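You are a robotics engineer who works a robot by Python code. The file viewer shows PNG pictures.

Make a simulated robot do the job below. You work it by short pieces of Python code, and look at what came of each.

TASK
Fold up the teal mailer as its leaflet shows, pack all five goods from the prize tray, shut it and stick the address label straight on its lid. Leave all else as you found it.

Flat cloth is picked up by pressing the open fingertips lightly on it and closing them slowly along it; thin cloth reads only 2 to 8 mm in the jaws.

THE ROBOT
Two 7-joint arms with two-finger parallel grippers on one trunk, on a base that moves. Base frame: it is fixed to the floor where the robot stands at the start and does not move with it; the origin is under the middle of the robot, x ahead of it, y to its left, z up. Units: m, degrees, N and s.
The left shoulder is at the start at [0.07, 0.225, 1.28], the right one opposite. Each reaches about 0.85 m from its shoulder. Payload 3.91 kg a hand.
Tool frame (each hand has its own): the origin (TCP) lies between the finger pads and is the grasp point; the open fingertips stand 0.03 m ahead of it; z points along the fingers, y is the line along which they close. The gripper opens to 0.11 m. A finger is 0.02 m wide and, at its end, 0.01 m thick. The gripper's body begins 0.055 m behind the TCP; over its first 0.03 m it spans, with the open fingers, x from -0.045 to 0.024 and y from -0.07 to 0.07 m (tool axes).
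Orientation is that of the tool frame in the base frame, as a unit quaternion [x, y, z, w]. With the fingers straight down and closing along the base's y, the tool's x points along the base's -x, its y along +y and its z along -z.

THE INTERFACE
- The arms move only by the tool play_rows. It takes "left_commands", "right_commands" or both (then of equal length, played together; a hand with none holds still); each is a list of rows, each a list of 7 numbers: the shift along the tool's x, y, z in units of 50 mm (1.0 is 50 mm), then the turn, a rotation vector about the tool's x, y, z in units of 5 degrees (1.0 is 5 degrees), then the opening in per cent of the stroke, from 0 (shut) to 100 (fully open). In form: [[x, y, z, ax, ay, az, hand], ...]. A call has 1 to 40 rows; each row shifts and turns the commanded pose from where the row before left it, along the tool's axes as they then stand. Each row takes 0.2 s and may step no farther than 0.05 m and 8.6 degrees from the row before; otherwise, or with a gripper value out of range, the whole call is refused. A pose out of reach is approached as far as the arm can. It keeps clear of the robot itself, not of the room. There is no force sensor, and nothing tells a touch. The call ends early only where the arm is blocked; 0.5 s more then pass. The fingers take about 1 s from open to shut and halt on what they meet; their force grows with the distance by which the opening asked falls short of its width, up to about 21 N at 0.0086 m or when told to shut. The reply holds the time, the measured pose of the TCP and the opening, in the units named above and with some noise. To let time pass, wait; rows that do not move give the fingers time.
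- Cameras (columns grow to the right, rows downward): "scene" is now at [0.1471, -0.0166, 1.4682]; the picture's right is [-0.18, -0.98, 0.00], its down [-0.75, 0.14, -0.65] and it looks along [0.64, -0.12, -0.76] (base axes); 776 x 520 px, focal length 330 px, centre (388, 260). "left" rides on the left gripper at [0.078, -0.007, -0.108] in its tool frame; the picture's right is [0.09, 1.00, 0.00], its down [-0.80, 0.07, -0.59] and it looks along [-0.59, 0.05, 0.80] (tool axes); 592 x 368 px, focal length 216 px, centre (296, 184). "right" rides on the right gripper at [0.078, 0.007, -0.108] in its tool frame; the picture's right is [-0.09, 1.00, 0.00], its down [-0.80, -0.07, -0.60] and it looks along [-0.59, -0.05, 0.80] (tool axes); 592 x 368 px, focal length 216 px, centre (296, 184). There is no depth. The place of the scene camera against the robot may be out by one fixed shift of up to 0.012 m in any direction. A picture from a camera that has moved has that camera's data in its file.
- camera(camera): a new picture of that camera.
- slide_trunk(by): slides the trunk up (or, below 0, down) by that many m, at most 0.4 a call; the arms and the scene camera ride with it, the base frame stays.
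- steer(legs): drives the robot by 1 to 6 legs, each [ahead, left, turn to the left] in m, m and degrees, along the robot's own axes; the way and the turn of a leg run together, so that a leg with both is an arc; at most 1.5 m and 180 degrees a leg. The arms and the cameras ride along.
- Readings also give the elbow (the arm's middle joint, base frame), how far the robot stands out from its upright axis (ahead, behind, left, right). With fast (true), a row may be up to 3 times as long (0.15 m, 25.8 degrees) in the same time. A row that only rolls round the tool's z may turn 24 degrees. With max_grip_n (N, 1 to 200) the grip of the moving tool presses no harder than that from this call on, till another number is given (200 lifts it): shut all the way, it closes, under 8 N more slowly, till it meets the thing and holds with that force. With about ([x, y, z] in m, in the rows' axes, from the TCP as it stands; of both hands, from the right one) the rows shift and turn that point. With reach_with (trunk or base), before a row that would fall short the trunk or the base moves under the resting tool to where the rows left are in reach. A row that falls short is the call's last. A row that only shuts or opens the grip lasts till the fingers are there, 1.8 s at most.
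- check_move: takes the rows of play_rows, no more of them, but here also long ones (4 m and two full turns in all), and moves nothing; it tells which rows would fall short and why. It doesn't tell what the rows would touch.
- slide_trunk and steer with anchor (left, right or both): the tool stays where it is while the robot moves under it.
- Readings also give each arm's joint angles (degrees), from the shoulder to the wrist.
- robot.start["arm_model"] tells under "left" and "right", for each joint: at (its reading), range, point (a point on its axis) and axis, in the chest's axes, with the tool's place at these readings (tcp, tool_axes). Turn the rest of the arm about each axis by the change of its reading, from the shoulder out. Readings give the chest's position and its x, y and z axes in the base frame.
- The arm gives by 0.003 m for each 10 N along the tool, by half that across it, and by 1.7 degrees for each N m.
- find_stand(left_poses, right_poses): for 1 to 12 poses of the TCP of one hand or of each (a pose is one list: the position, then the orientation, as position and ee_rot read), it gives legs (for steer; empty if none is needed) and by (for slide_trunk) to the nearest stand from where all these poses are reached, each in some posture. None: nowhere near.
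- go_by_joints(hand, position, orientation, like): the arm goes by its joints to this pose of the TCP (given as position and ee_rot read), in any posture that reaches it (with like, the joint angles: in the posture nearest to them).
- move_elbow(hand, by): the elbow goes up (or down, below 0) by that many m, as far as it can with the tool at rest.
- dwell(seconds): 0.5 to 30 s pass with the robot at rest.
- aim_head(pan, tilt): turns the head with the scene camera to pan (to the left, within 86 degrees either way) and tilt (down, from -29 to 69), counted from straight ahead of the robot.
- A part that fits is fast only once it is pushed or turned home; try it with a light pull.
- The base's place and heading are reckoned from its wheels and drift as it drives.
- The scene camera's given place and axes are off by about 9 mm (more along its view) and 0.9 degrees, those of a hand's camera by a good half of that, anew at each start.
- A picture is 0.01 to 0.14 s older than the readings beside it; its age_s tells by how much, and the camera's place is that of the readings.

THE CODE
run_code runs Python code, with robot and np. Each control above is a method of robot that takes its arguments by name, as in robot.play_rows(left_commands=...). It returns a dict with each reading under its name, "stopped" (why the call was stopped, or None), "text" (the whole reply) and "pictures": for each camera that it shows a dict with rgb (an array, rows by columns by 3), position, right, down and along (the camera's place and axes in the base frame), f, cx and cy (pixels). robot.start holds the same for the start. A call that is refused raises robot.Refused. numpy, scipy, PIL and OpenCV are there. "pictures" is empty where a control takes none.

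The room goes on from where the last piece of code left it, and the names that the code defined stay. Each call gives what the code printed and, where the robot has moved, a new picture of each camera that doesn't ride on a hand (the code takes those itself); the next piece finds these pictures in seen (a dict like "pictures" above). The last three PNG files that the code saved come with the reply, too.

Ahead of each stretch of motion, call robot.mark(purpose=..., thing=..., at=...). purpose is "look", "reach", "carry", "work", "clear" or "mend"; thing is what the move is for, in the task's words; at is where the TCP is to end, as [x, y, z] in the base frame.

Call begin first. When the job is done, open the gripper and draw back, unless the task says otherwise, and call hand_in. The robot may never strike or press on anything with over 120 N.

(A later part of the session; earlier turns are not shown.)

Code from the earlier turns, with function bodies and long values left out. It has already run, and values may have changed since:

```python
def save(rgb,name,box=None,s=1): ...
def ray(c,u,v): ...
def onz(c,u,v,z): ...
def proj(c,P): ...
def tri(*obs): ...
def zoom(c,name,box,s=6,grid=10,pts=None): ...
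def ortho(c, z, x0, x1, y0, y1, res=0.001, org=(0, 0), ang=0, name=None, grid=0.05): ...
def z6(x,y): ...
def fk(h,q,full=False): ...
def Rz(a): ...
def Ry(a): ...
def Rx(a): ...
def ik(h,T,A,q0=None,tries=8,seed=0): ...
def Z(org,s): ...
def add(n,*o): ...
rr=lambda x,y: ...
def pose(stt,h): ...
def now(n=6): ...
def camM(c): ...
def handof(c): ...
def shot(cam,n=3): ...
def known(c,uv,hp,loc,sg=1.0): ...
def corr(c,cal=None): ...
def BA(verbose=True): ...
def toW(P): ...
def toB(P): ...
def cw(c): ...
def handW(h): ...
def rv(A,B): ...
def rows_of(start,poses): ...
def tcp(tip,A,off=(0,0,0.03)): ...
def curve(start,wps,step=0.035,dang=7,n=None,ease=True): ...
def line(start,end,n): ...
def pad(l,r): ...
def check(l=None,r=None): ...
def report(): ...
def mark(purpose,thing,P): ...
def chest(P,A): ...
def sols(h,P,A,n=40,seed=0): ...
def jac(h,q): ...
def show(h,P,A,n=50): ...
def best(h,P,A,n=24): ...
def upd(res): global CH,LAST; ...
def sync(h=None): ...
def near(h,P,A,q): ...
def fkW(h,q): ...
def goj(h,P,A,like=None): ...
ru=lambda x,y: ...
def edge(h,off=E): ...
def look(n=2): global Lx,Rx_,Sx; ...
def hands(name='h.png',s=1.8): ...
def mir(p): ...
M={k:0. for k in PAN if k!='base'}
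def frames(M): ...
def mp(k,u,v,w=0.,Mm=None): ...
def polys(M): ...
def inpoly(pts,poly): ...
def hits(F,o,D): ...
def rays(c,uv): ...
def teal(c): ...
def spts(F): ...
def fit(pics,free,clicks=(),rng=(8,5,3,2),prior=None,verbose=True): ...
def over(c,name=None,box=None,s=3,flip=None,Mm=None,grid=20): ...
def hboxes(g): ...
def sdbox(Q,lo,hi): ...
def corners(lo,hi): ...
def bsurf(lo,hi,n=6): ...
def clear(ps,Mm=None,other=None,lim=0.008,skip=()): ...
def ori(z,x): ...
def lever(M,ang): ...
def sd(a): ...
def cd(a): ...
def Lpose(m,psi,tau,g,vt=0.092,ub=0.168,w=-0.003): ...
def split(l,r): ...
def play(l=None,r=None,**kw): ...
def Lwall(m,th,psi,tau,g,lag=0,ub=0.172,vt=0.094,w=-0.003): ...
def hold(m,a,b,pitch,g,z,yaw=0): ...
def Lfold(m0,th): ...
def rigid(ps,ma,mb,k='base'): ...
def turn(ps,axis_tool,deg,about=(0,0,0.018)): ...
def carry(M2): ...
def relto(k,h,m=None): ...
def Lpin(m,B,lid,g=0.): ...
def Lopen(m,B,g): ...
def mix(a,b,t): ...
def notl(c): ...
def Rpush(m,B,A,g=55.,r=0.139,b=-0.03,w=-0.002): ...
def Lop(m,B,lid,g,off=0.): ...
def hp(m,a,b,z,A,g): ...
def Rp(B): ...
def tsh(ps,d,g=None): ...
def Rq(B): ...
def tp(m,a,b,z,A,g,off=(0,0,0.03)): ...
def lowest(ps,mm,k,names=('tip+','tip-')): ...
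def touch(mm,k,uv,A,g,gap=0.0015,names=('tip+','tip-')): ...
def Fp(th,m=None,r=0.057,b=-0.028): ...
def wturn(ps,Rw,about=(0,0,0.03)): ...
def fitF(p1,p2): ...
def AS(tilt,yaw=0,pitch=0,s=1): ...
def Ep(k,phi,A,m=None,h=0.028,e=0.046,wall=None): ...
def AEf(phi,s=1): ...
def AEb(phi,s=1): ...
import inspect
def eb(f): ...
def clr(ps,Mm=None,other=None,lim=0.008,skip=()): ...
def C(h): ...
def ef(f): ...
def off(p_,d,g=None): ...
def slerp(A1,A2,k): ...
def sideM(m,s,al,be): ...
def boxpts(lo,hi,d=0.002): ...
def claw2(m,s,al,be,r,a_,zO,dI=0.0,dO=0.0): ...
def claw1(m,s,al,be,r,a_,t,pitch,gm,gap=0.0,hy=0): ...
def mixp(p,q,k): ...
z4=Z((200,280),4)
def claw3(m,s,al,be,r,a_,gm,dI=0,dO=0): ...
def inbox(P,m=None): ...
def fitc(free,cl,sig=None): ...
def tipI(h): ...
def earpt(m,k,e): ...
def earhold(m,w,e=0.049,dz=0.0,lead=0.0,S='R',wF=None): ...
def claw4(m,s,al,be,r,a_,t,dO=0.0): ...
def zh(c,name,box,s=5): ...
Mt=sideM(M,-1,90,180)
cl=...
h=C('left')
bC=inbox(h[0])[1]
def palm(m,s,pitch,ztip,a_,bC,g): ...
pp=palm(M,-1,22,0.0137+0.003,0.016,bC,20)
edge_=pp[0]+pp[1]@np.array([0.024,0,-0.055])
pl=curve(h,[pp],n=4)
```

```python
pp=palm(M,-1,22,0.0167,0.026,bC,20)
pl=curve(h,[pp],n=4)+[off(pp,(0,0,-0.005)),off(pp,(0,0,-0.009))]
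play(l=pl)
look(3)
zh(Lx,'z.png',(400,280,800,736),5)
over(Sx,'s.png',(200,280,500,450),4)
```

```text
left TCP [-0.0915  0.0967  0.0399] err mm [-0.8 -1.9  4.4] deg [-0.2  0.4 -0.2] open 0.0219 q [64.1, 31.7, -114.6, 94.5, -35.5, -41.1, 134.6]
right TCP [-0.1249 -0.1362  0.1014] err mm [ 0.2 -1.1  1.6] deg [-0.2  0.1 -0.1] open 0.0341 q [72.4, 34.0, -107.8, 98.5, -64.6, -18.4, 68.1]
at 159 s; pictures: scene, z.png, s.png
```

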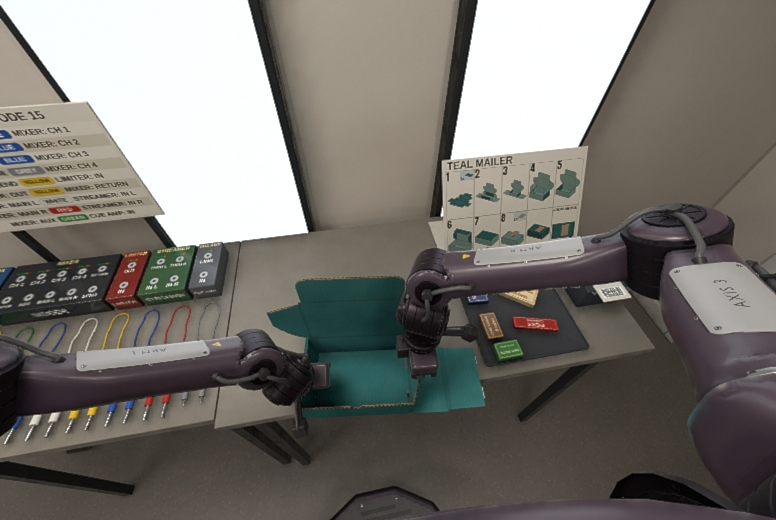

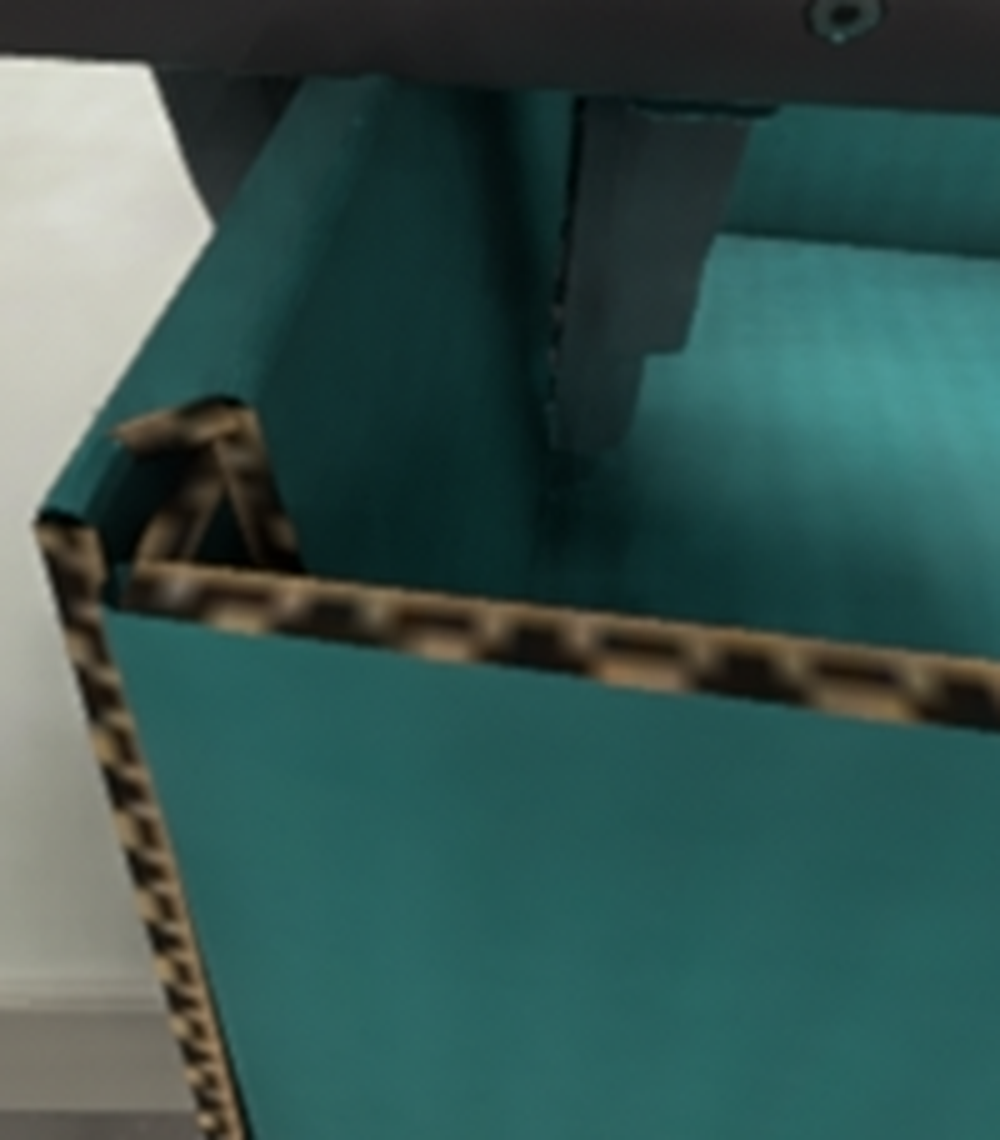

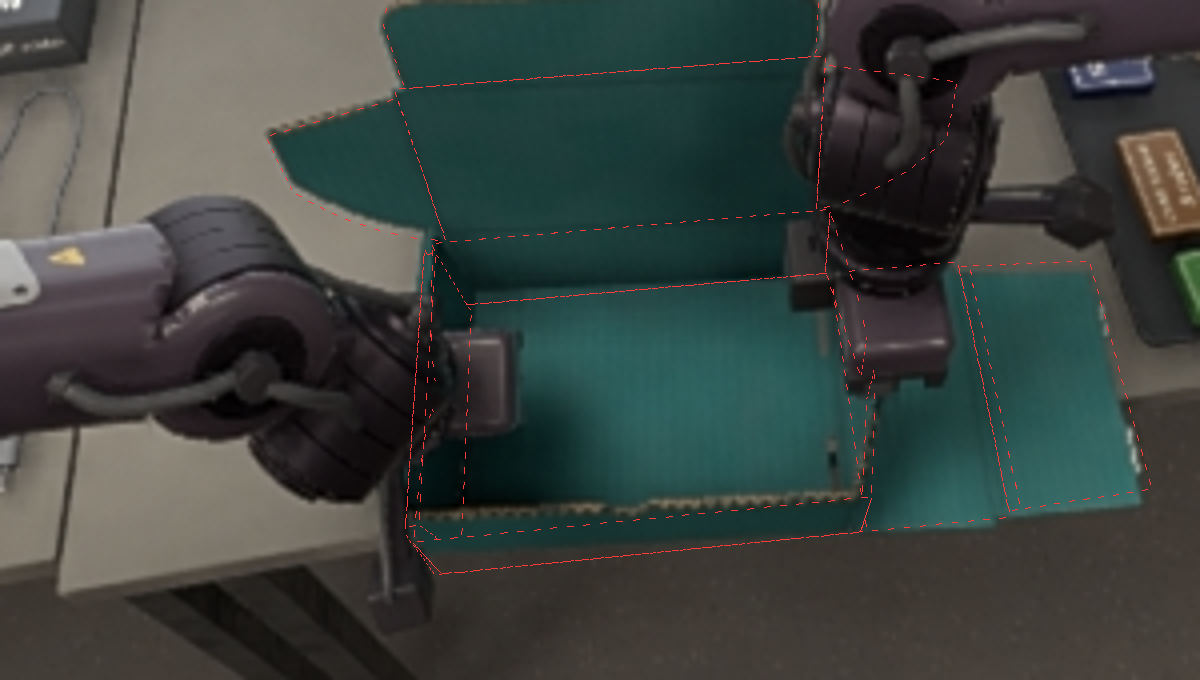

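```python
def zr(x,y): return ru(400+x/2.5,280+y/2.5)
cl=[(Sx,z4(1139,503),'iR',(-0.068,-0.2775)),(Sx,z4(1091,273),'iR',(0.068,-0.2775)),(Sx,z4(862,495),'F',(-0.1535,-0.113)),(Sx,z4(416,519),'F',(-0.1535,0.113)),
(Sx,z4(268,134),'fL',(0.267,0.174)),(Sx,z4(996,526),'sR',(-0.075,-0.196)),
(Lx,zr(68,525),'sL',(-0.075,0.196)),(Lx,zr(235,420),'iL',(-0.0715,0.2025)),(Lx,zr(150,588),'F',(-0.1535,0.113))]
M.update(yaw=-8,u=-108,pL=72,iL=100)
fitc(['u','v','yaw','sL','pL','F','B'],cl)
over(Lx,'l.png',None,2,flip=True)
over(Rx_,'r.png',None,2,flip=True)
print(inbox(handW('left')[0]))
```

```text
{'u': -110.0, 'v': -13.2, 'yaw': -7.1, 'sL': 90.0, 'pL': 62.3, 'F': 89.1, 'B': 90.3} res [[2.4, -0.2], [1.0, -0.6], [0.4, -0.8], [-2.5, -0.5], [0.8, 0.2], [2.1, -0.6], [1.3, -0.6], [-1.4, 1.0], [0.3, 0.0]]
[0.00486595 0.11127018 0.03992368]
at 159 s; pictures: l.png, r.png
```

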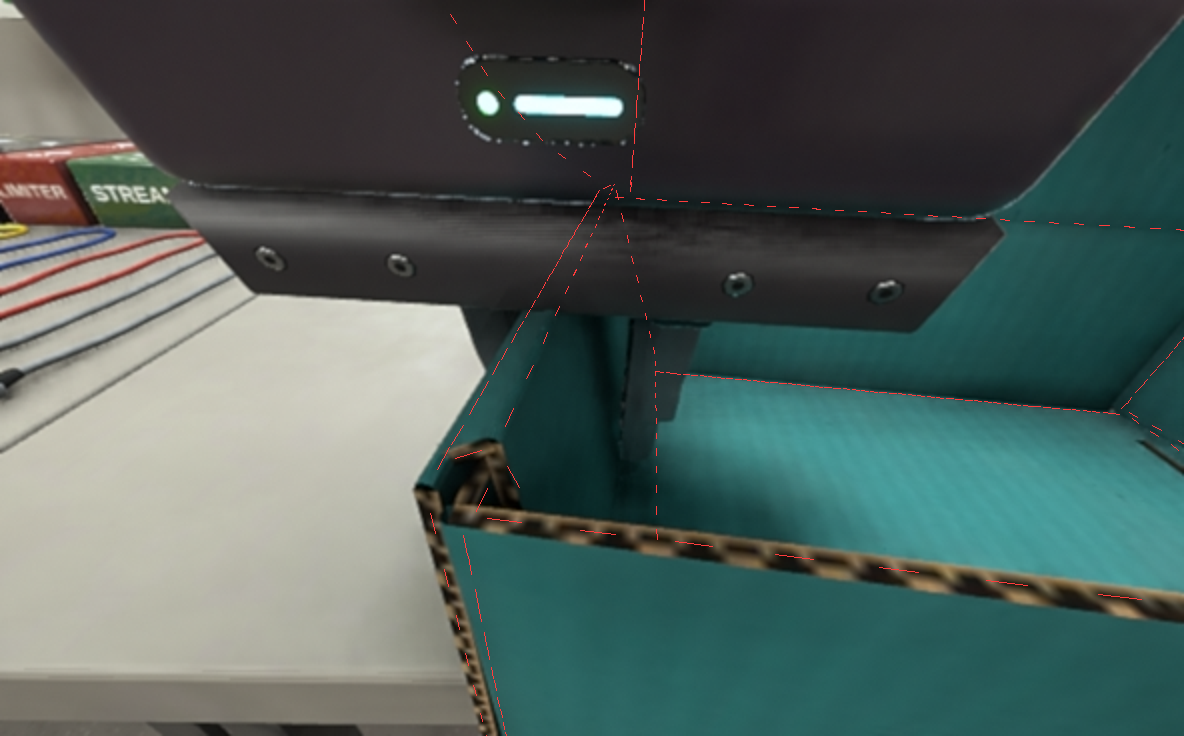

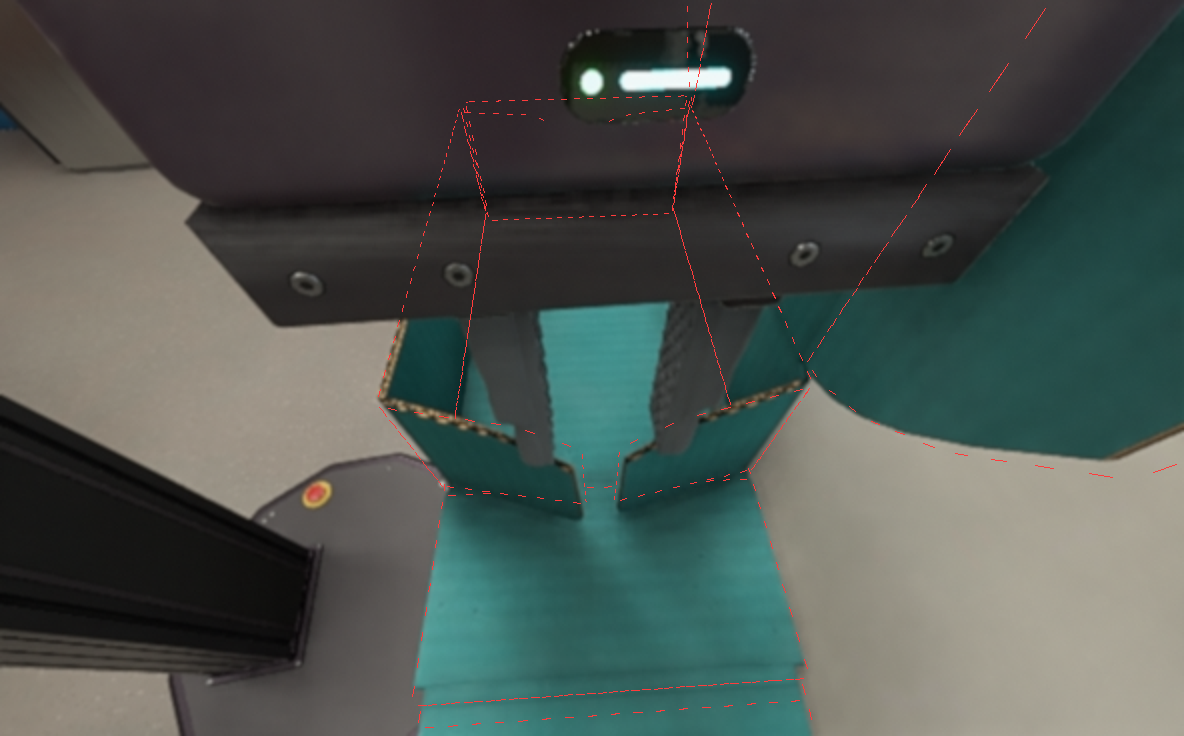

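```python
M.update(yaw=-7.3)
Pm=inbox(handW('left')[0]); atip=Pm[0]+0.03*np.sin(np.radians(22))
def pz(z,g): return palm(M,-1,22,z,atip,0.1133+0.0013,g)
pl=[pz(0.013,20),pz(0.010,20),pz(0.008,0),pz(0.007,0),pz(0.006,0),pz(0.004,0),pz(0.002,0),pz(0.002,0)]
print([np.round(p_[0],4) for p_ in pl[:2]],C('left')[0])
play(l=pl)
look(3)
zh(Lx,'z.png',(400,280,800,736),5)
over(Sx,'s.png',(200,280,500,450),4)
```

```text
[array([-0.0911,  0.0999,  0.0408]), array([-0.0911,  0.0999,  0.0378])] [-0.09070053  0.09851668  0.03551552]
left TCP [-0.0923  0.0998  0.0399] err mm [-1.3 -0.2 10. ] deg [-0.  -0.1 -0.1] open 0.0092 q [65.4, 31.9, -116.7, 94.6, -33.7, -39.8, 132.4]
right TCP [-0.1249 -0.1363  0.1014] err mm [ 0.2 -1.2  1.6] deg [-0.3  0.  -0.1] open 0.0336 q [72.3, 33.9, -107.9, 98.1, -64.4, -18.4, 67.8]
at 160 s; pictures: scene, z.png, s.png
```

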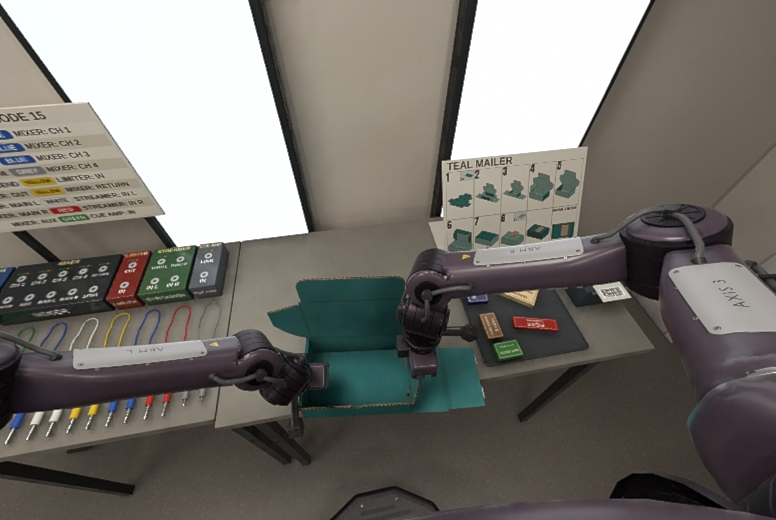

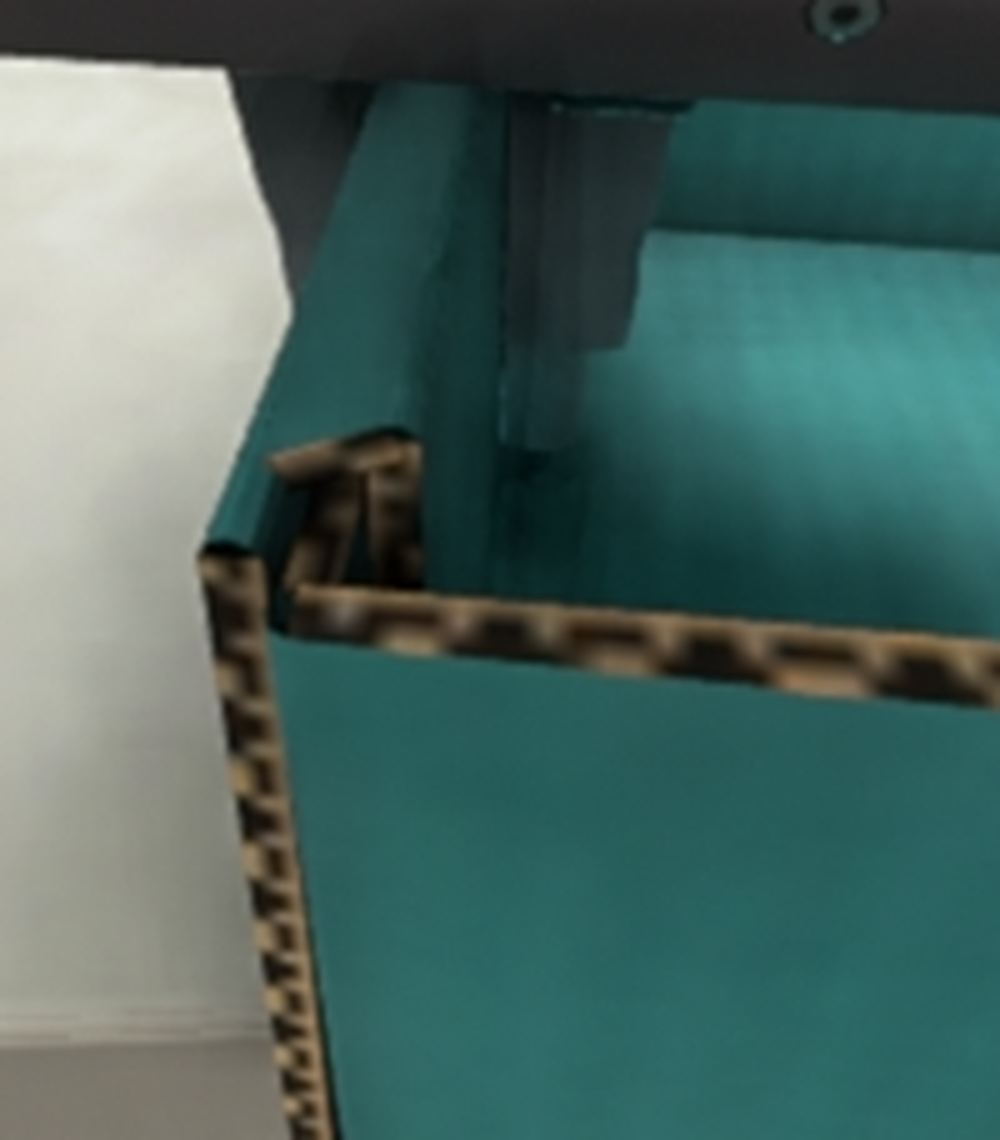

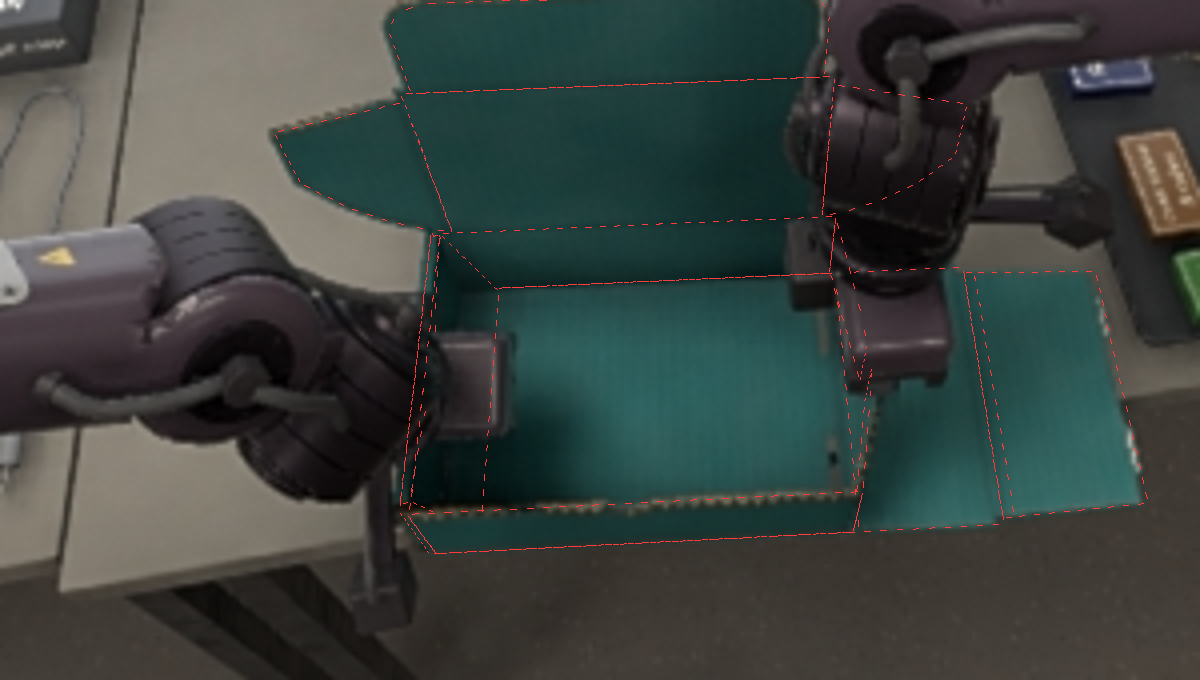

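```python
pl=[pz(0.004,0),pz(0.006,18),pz(0.006,18),pz(0.006,18),pz(0.011,18),pz(0.017,18)]
play(l=pl)
look(3)
zh(Lx,'z.png',(400,280,800,736),5)
over(Sx,'s.png',(200,280,500,450),4)
```

```text
left TCP [-0.0916  0.0984  0.0453] err mm [-0.6 -1.6  0.5] deg [-0.1 -0.1 -0.1] open 0.02 q [65.6, 32.6, -116.2, 96.1, -34.2, -40.5, 132.5]
right TCP [-0.1241 -0.1364  0.102 ] err mm [ 1.  -1.3  2.2] deg [-0.3  0.4 -0. ] open 0.0336 q [72.4, 34.0, -107.9, 98.6, -64.6, -18.4, 68.1]
at 162 s; pictures: scene, z.png, s.png
```

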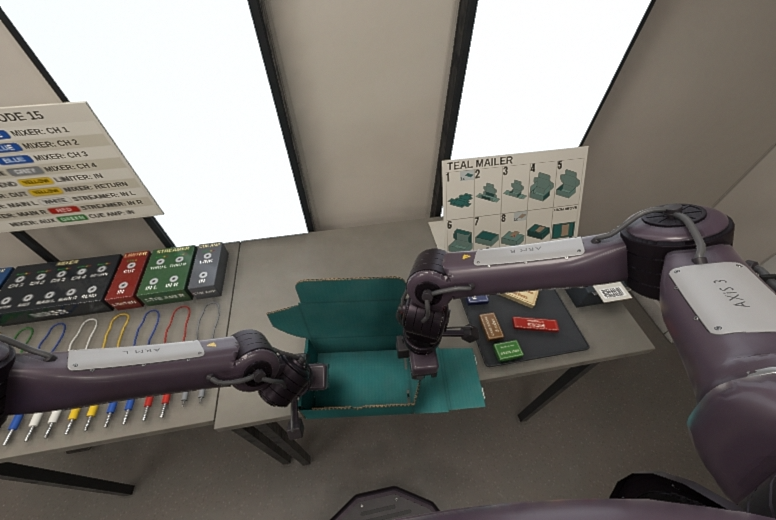

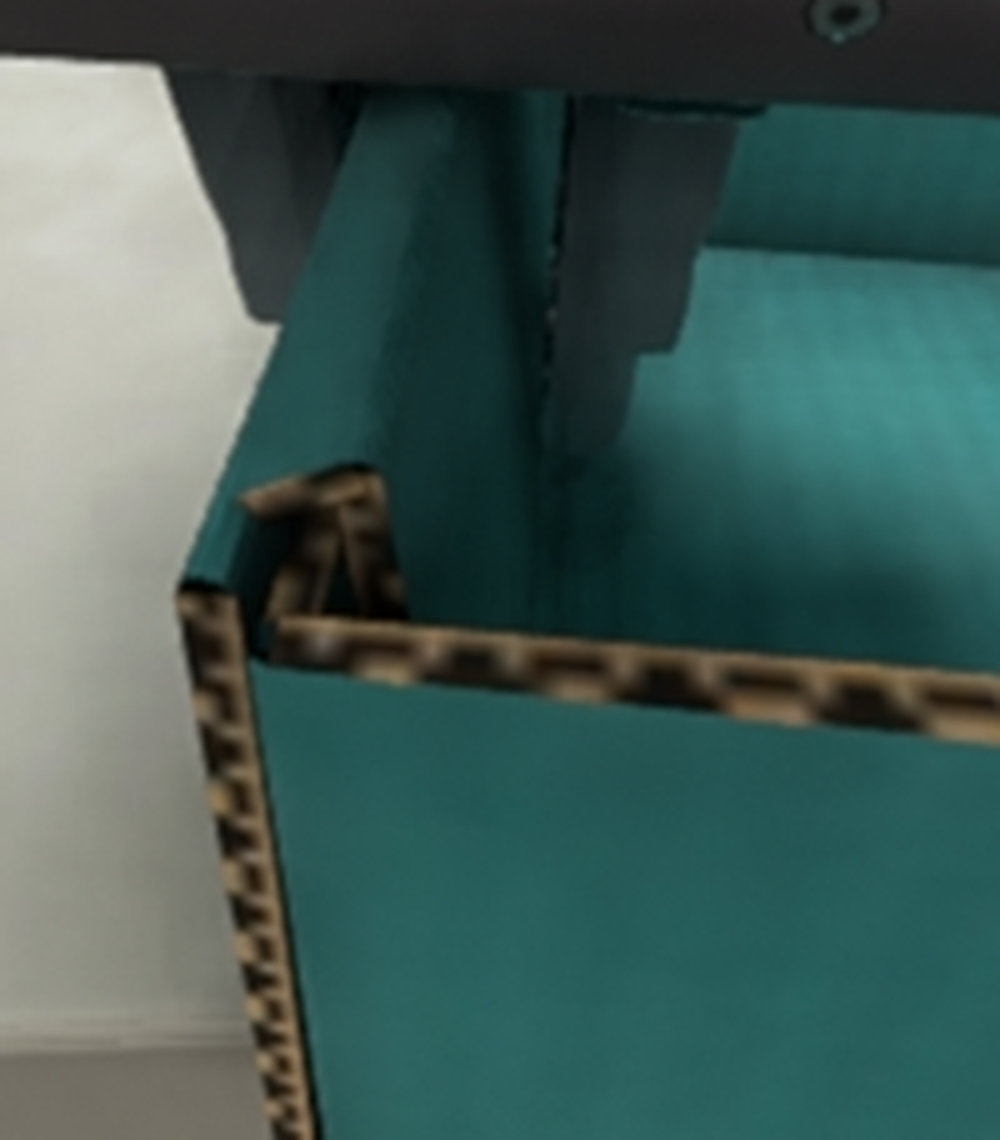

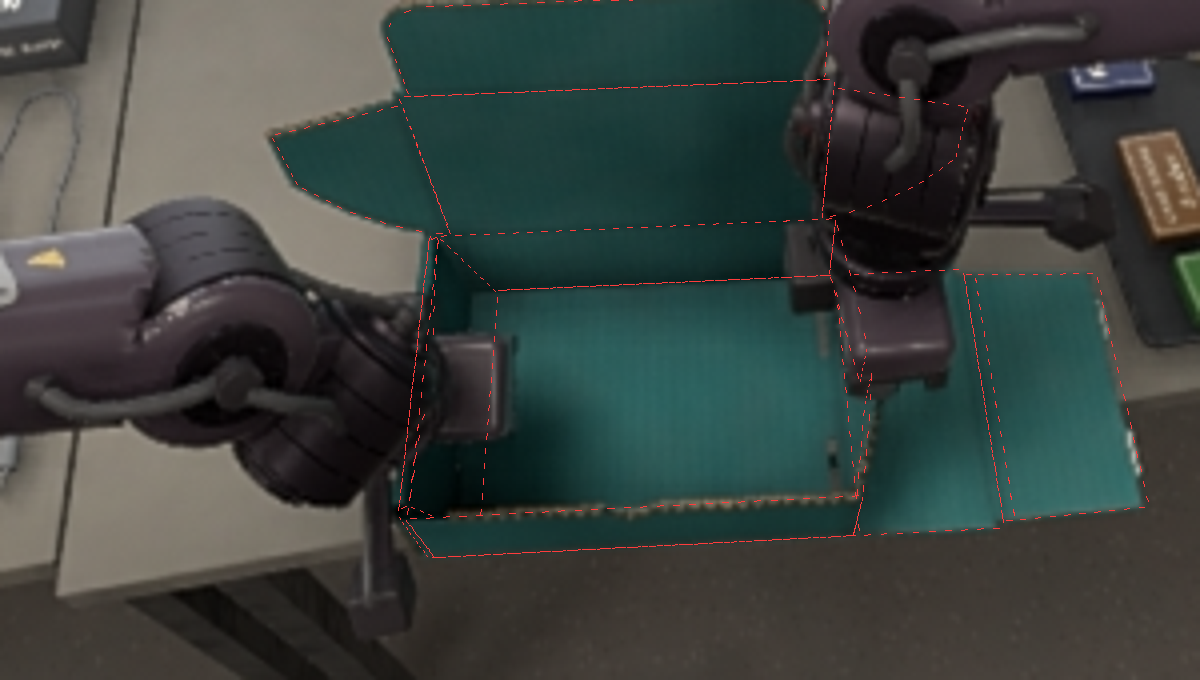

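```python
def pz2(z,gmm,db=0.006,t=-3):
    A=Rz(M['yaw'])@AS(t,0,22,-1); return tp(M,atip,0.1133+0.0008+db,z,A,gmm/1.1)
play(l=[pz2(0.016,27,0.003,-1.5),pz2(0.015,33),pz2(0.009,33),pz2(0.006,33)])
def rd():
    P_=handW('left')[0]; return np.round(inbox(P_)*1000,1)
look(1); zh(Lx,'z0.png',(400,280,800,736),4)
print(rd())
```

```text
left TCP [-0.092   0.1027  0.0377] err mm [-1.4 -1.1  3.9] deg [-0.4  0.4 -0.3] open 0.033 q [64.4, 31.0, -115.2, 94.1, -37.1, -42.2, 134.0]
right TCP [-0.1244 -0.1363  0.1021] err mm [ 0.8 -1.2  2.3] deg [-0.2  0.3 -0. ] open 0.0338 q [72.3, 33.9, -107.9, 98.4, -64.5, -18.4, 68.0]
[  3.1 117.2  37.7]
at 163 s; pictures: scene, z0.png
```

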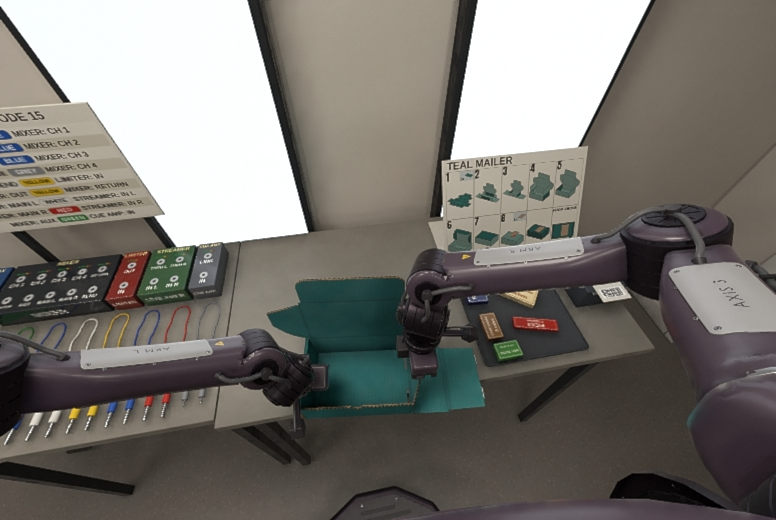

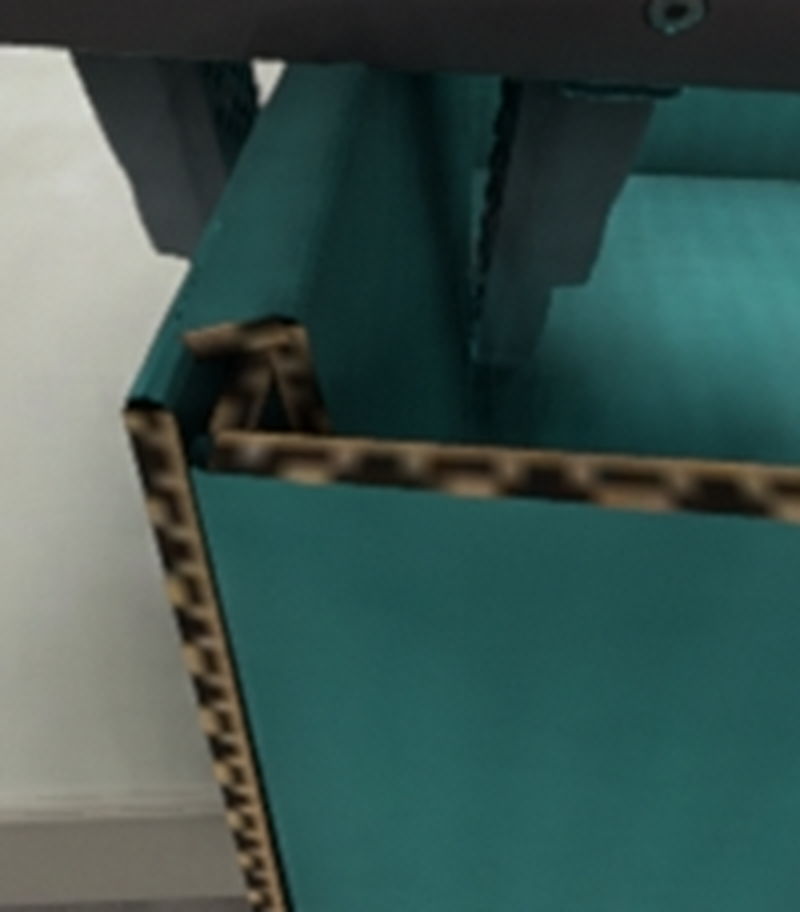

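```python
from PIL import Image
ims=[]
def grab():
    look(1); im=Image.fromarray(np.clip(Lx['rgb'],0,255).astype('uint8')).rotate(180).crop((215,145,345,275)).resize((520,520),Image.LANCZOS)
    ims.append(Image.fromarray((255*(np.asarray(im)/255.)**0.7).astype('uint8')))
for g_ in (29,25.5,22,18.5,15):
    play(l=[pz2(0.005,g_)]*2,quiet=True); grab(); print(g_,rd(),robot_open('left') if 'robot_open' in globals() else '', np.round(handW('left')[2],4) if len(handW('left'))>2 else '')
W_=Image.new('RGB',(520*3,1040))
for i,im in enumerate(ims): W_.paste(im,(520*(i%3),520*(i//3)))
W_.save('z.png'); report()
```

```text
29 [  4.2 115.5  38.5]  
25.5 [  4.2 115.1  38.5]  
22 [  1.9 115.5  37.7]  
18.5 [  3.4 113.9  38. ]  
15 [  3.6 113.8  38.1]  
left TCP [-0.092   0.0993  0.0381] err mm [-1.4 -4.6  5.3] deg [-0.6  0.8 -0.5] open 0.0158 q [64.2, 30.9, -114.8, 93.8, -37.3, -41.6, 133.7]
right TCP [-0.1256 -0.1366  0.1012] err mm [-0.5 -1.5  1.5] deg [-0.2  0.1 -0.1] open 0.034 q [72.3, 33.9, -107.9, 98.3, -64.5, -18.4, 67.9]
at 168 s; pictures: scene, z.png
```

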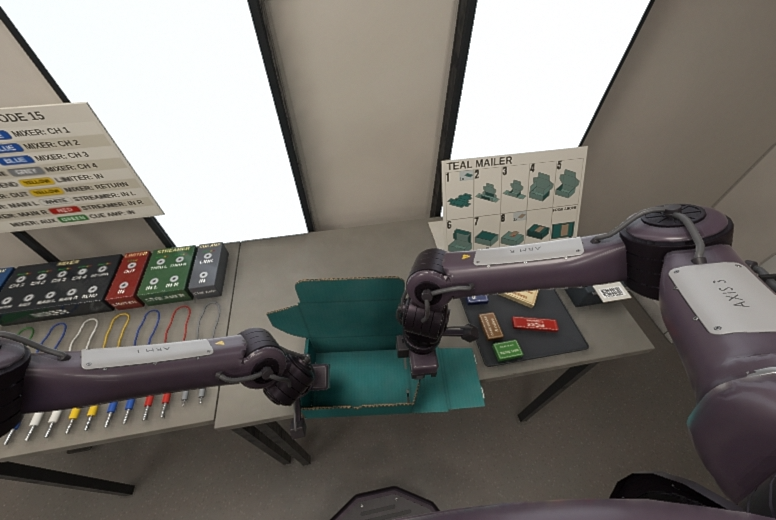

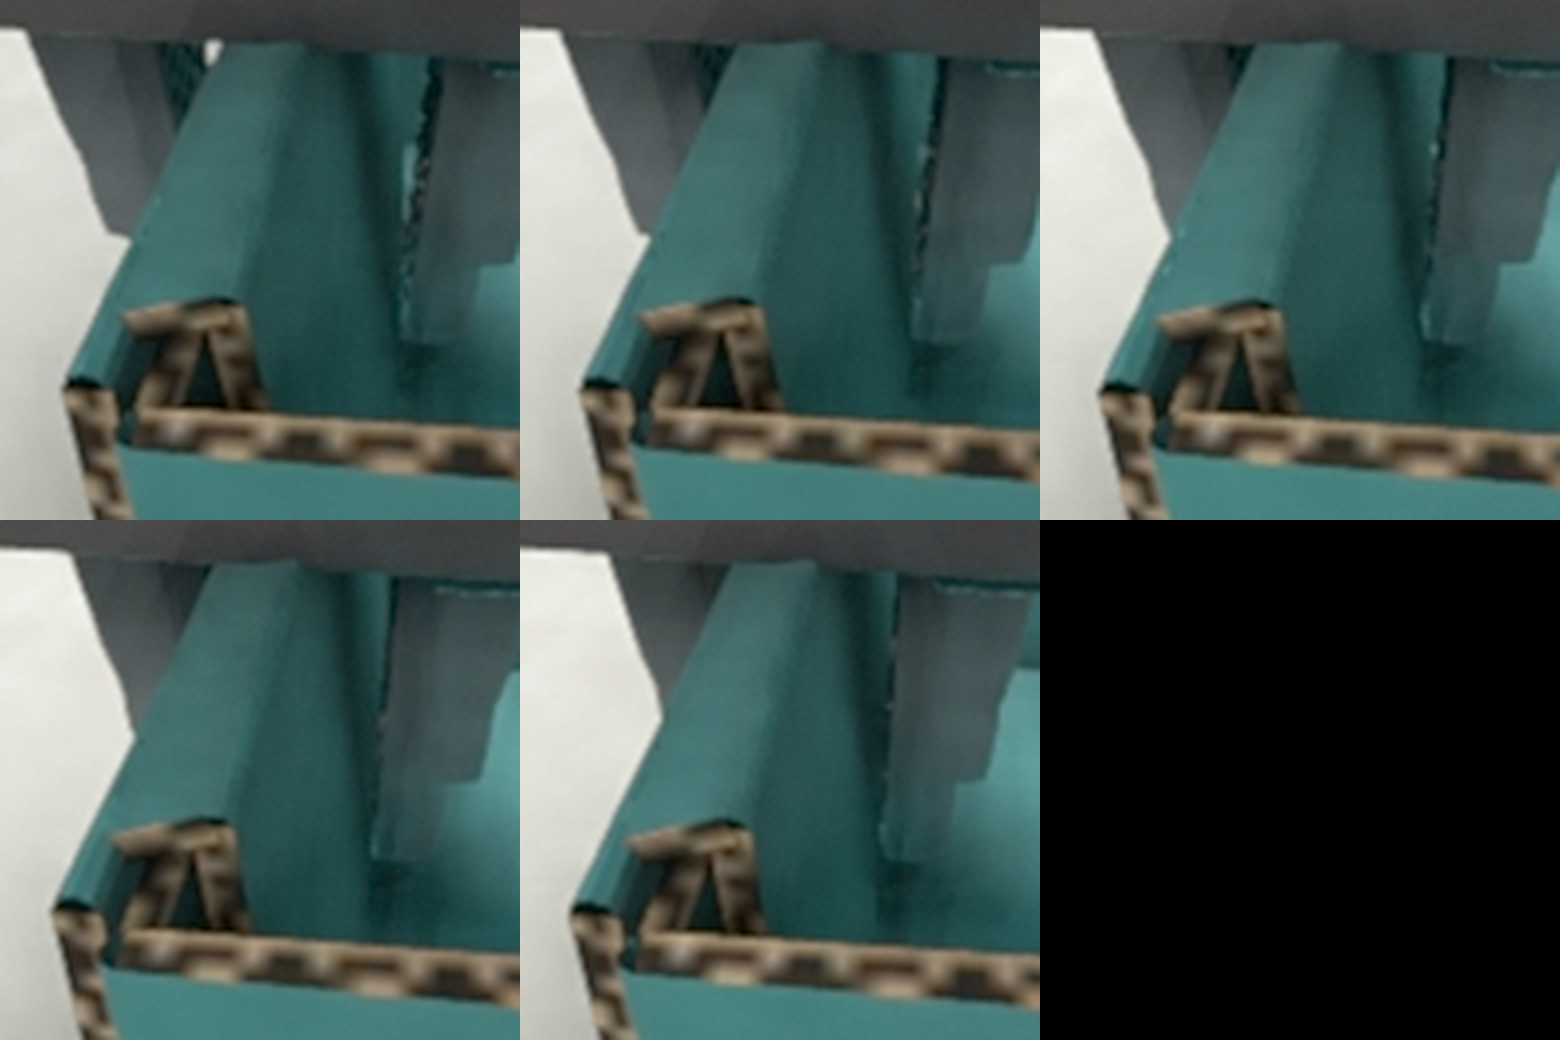

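```python
ims=[]
for z_p,db in ((0.0075,0.0075),(0.0075,0.009),(0.005,0.009)):
    play(l=[pz2(z_p,15,db)]*2,quiet=True); grab(); print(z_p,db,rd())
W_=Image.new('RGB',(520*3,520))
for i,im in enumerate(ims): W_.paste(im,(520*(i%3),520*(i//3)))
W_.save('z.png'); report()
```

```text
0.0075 0.0075 [  3.4 114.2  38. ]
0.0075 0.009 [  3.7 117.6  38.1]
0.005 0.009 [  2.8 116.7  37.5]
left TCP [-0.0925  0.1023  0.0375] err mm [-2.3 -4.5  4.8] deg [0.  0.7 0.4] open 0.0153 q [64.7, 30.5, -115.5, 93.6, -38.0, -42.0, 135.3]
right TCP [-0.1241 -0.137   0.1019] err mm [ 1.  -1.9  2.2] deg [-0.1 -0.  -0. ] open 0.034 q [72.3, 34.0, -107.9, 98.4, -64.3, -18.6, 67.9]
at 170 s; pictures: scene, z.png
```

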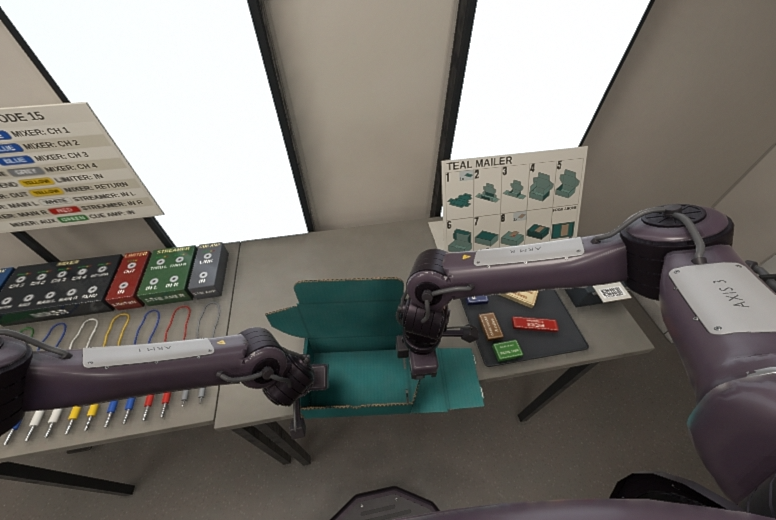

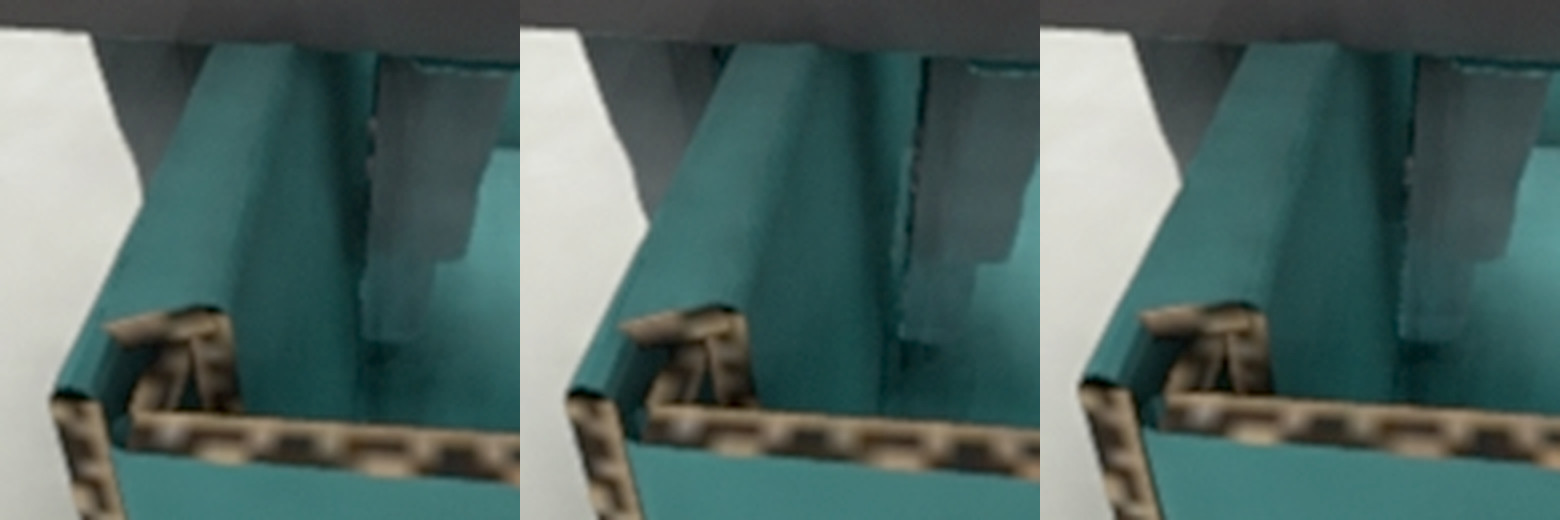

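```python
play(l=[pz2(0.005,24,0.007),pz2(0.008,34,0.006),pz2(0.014,34,0.005),pz2(0.020,34,0.005)])
look(3)
zh(Lx,'z.png',(400,280,800,736),5)
over(Sx,'s.png',(200,280,500,450),4)
```

```text
left TCP [-0.0912  0.1028  0.0475] err mm [-0.5 -0.1 -0.2] deg [-0.1  0.  -0.2] open 0.0344 q [65.2, 31.4, -114.8, 95.8, -38.9, -43.3, 135.5]
right TCP [-0.1239 -0.1366  0.1018] err mm [ 1.3 -1.5  2.1] deg [-0.2  0.1 -0. ] open 0.0336 q [72.3, 34.0, -107.9, 98.6, -64.4, -18.7, 68.0]
at 171 s; pictures: scene, z.png, s.png
```

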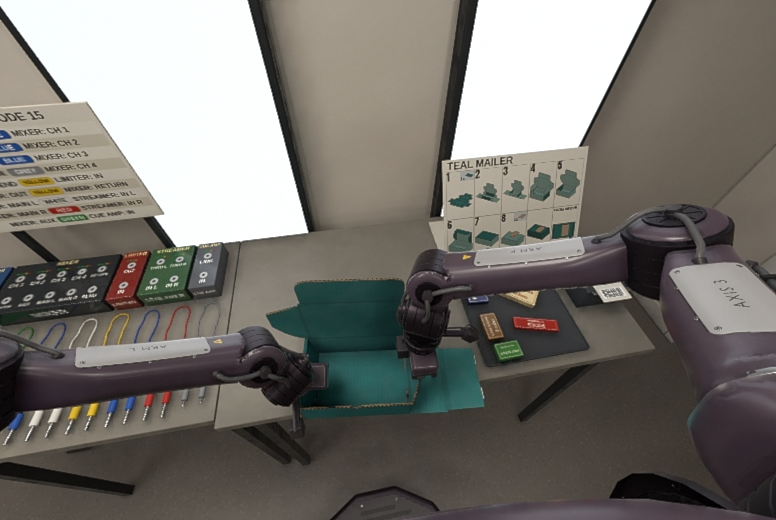

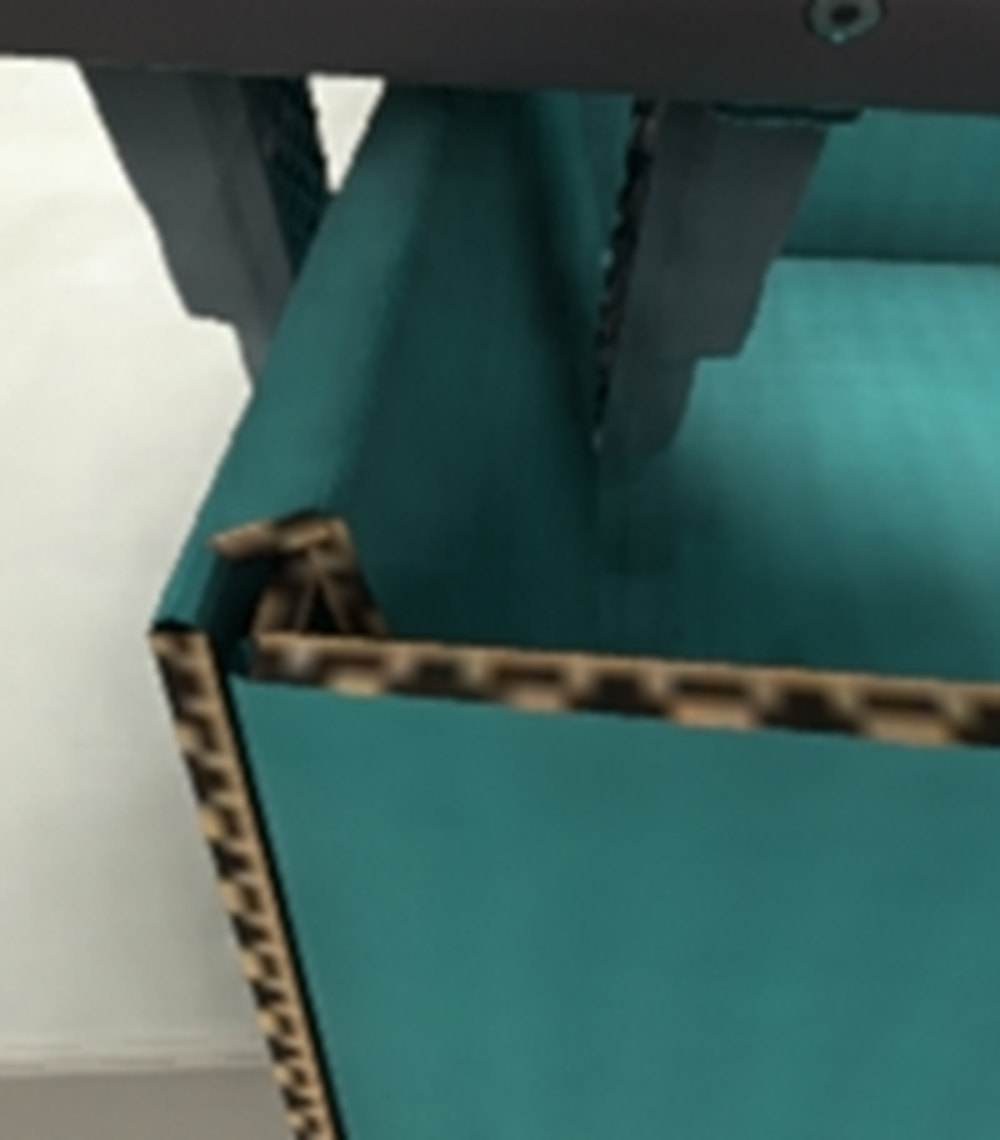

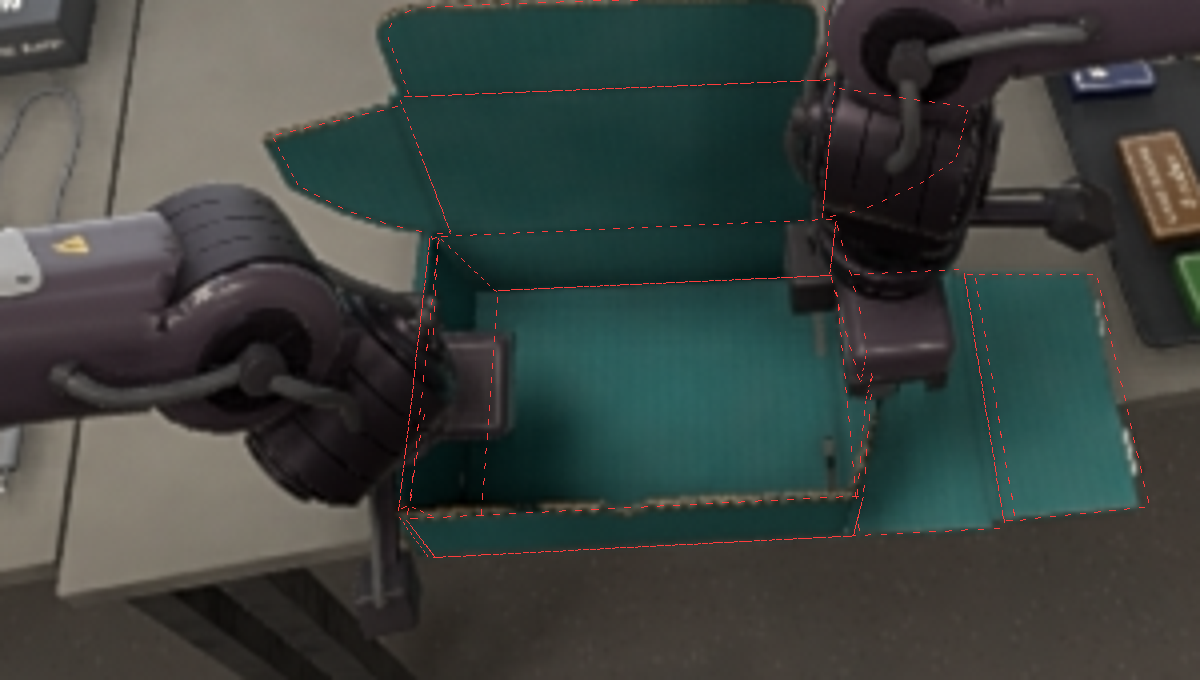

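```python
import time; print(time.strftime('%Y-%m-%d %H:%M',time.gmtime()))
M.update(pL=66,iL=104,sL=89)
cl=[(Sx,z4(1136,507),'iR',(-0.068,-0.2775)),(Sx,z4(1089,276),'iR',(0.068,-0.2775)),(Sx,z4(857,497),'F',(-0.1535,-0.113)),(Sx,z4(265,138),'fL',(0.267,0.174)),
(Lx,zr(180,640),'sL',(-0.075,0.196)),(Lx,zr(320,537),'iL',(-0.0715,0.2025)),(Lx,zr(258,656),'F',(-0.1535,0.113))]
fitc(['u','v','yaw','sL','pL','F','B'],cl)
c_=cw(Lx)
# outer wall's front edge, and foot of inner wall
def onplane(c,px,P0,n):
    o=c['position']; d=ray(c,*px) if True else None
    return o+d*((P0-o)@n)/(d@n)
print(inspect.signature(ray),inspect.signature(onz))
ex=Rz(M['yaw'])[:,0]
for px in [zr(180,640),zr(250,900),zr(316,1130),zr(320,537)]:
    try: print(np.round(inbox(onplane(c_,px,mp('base',-0.075,0,0,M),ex))*1000,1))
    except Exception as e: print(e); break
print(np.round(inbox(onplane(c_,zr(320,537),mp('base',-0.0715,0,0,M),ex))*1000,1))
over(Lx,'l.png',None,2,flip=True)
```

```text
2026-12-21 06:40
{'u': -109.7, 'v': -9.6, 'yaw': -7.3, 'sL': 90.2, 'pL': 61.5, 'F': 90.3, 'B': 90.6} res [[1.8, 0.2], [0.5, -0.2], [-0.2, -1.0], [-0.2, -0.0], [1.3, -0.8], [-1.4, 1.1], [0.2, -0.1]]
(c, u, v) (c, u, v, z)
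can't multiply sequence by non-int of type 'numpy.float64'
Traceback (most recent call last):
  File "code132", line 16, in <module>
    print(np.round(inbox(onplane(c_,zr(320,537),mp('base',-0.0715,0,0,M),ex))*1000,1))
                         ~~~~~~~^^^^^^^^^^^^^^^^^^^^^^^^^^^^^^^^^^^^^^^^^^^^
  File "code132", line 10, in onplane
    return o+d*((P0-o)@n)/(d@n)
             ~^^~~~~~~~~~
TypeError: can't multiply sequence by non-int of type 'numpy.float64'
at 171 s; pictures: none, as the robot has not moved
```

```python
def onplane(c,px,P0,n):
    o,d=ray(c,*px); return o+d*((P0-o)@n)/(d@n)
def xs(px,a0): return np.round(inbox(onplane(c_,px,mp('base',a0,0,0,M),ex))*1000,1)
print('outer edge: outer face / inner face')
for x0,x1,y in [(152,208,640),(222,268,900),(295,335,1130)]: print(xs(zr(x0,y),-0.075),xs(zr(x1,y),-0.075))
print('spine top face', xs(zr(215,540),-0.0715),xs(zr(300,515),-0.0715),'under',xs(zr(225,562),-0.0715),'inner face top',xs(zr(347,528),-0.0715),'inner face lower',xs(zr(388,632),-0.071))
print('front wall top: inner',xs(zr(600,652),-0.0735),'outer',xs(zr(600,708),-0.0765),'end',xs(zr(255,675),-0.0765))
print('inner bottom edge', [np.round(inbox(onz(c_,*zr(600,y),0.007))*1000,1) for y in (480,560,640)])
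print('cam',inbox(c_['position'])*1000)
over(Lx,'l.png',None,2,flip=True)
```

```text
outer edge: outer face / inner face
[-75.  117.   81.6] [-75.  114.7  81.9]
[-75.  117.1  61.8] [-75.  114.7  62.2]
[-75.  116.5  34.1] [-75.  113.9  34.9]
spine top face [-71.5 115.2  83.6] [-71.5 111.5  85.4] under [-71.5 115.   82.3] inner face top [-71.5 109.6  84.8] inner face lower [-71.  108.4  77.9]
front wall top: inner [-73.5  99.3  80.9] outer [-76.5  99.3  81.7] end [-76.5 112.3  82.1]
inner bottom edge [array([ 9.7, 96.9,  7. ]), array([-4.5, 96.8,  7. ]), array([-16.6,  96.7,   7. ])]
cam [-101.26791229  100.57559108  118.11823371]
at 171 s; pictures: l.png
```

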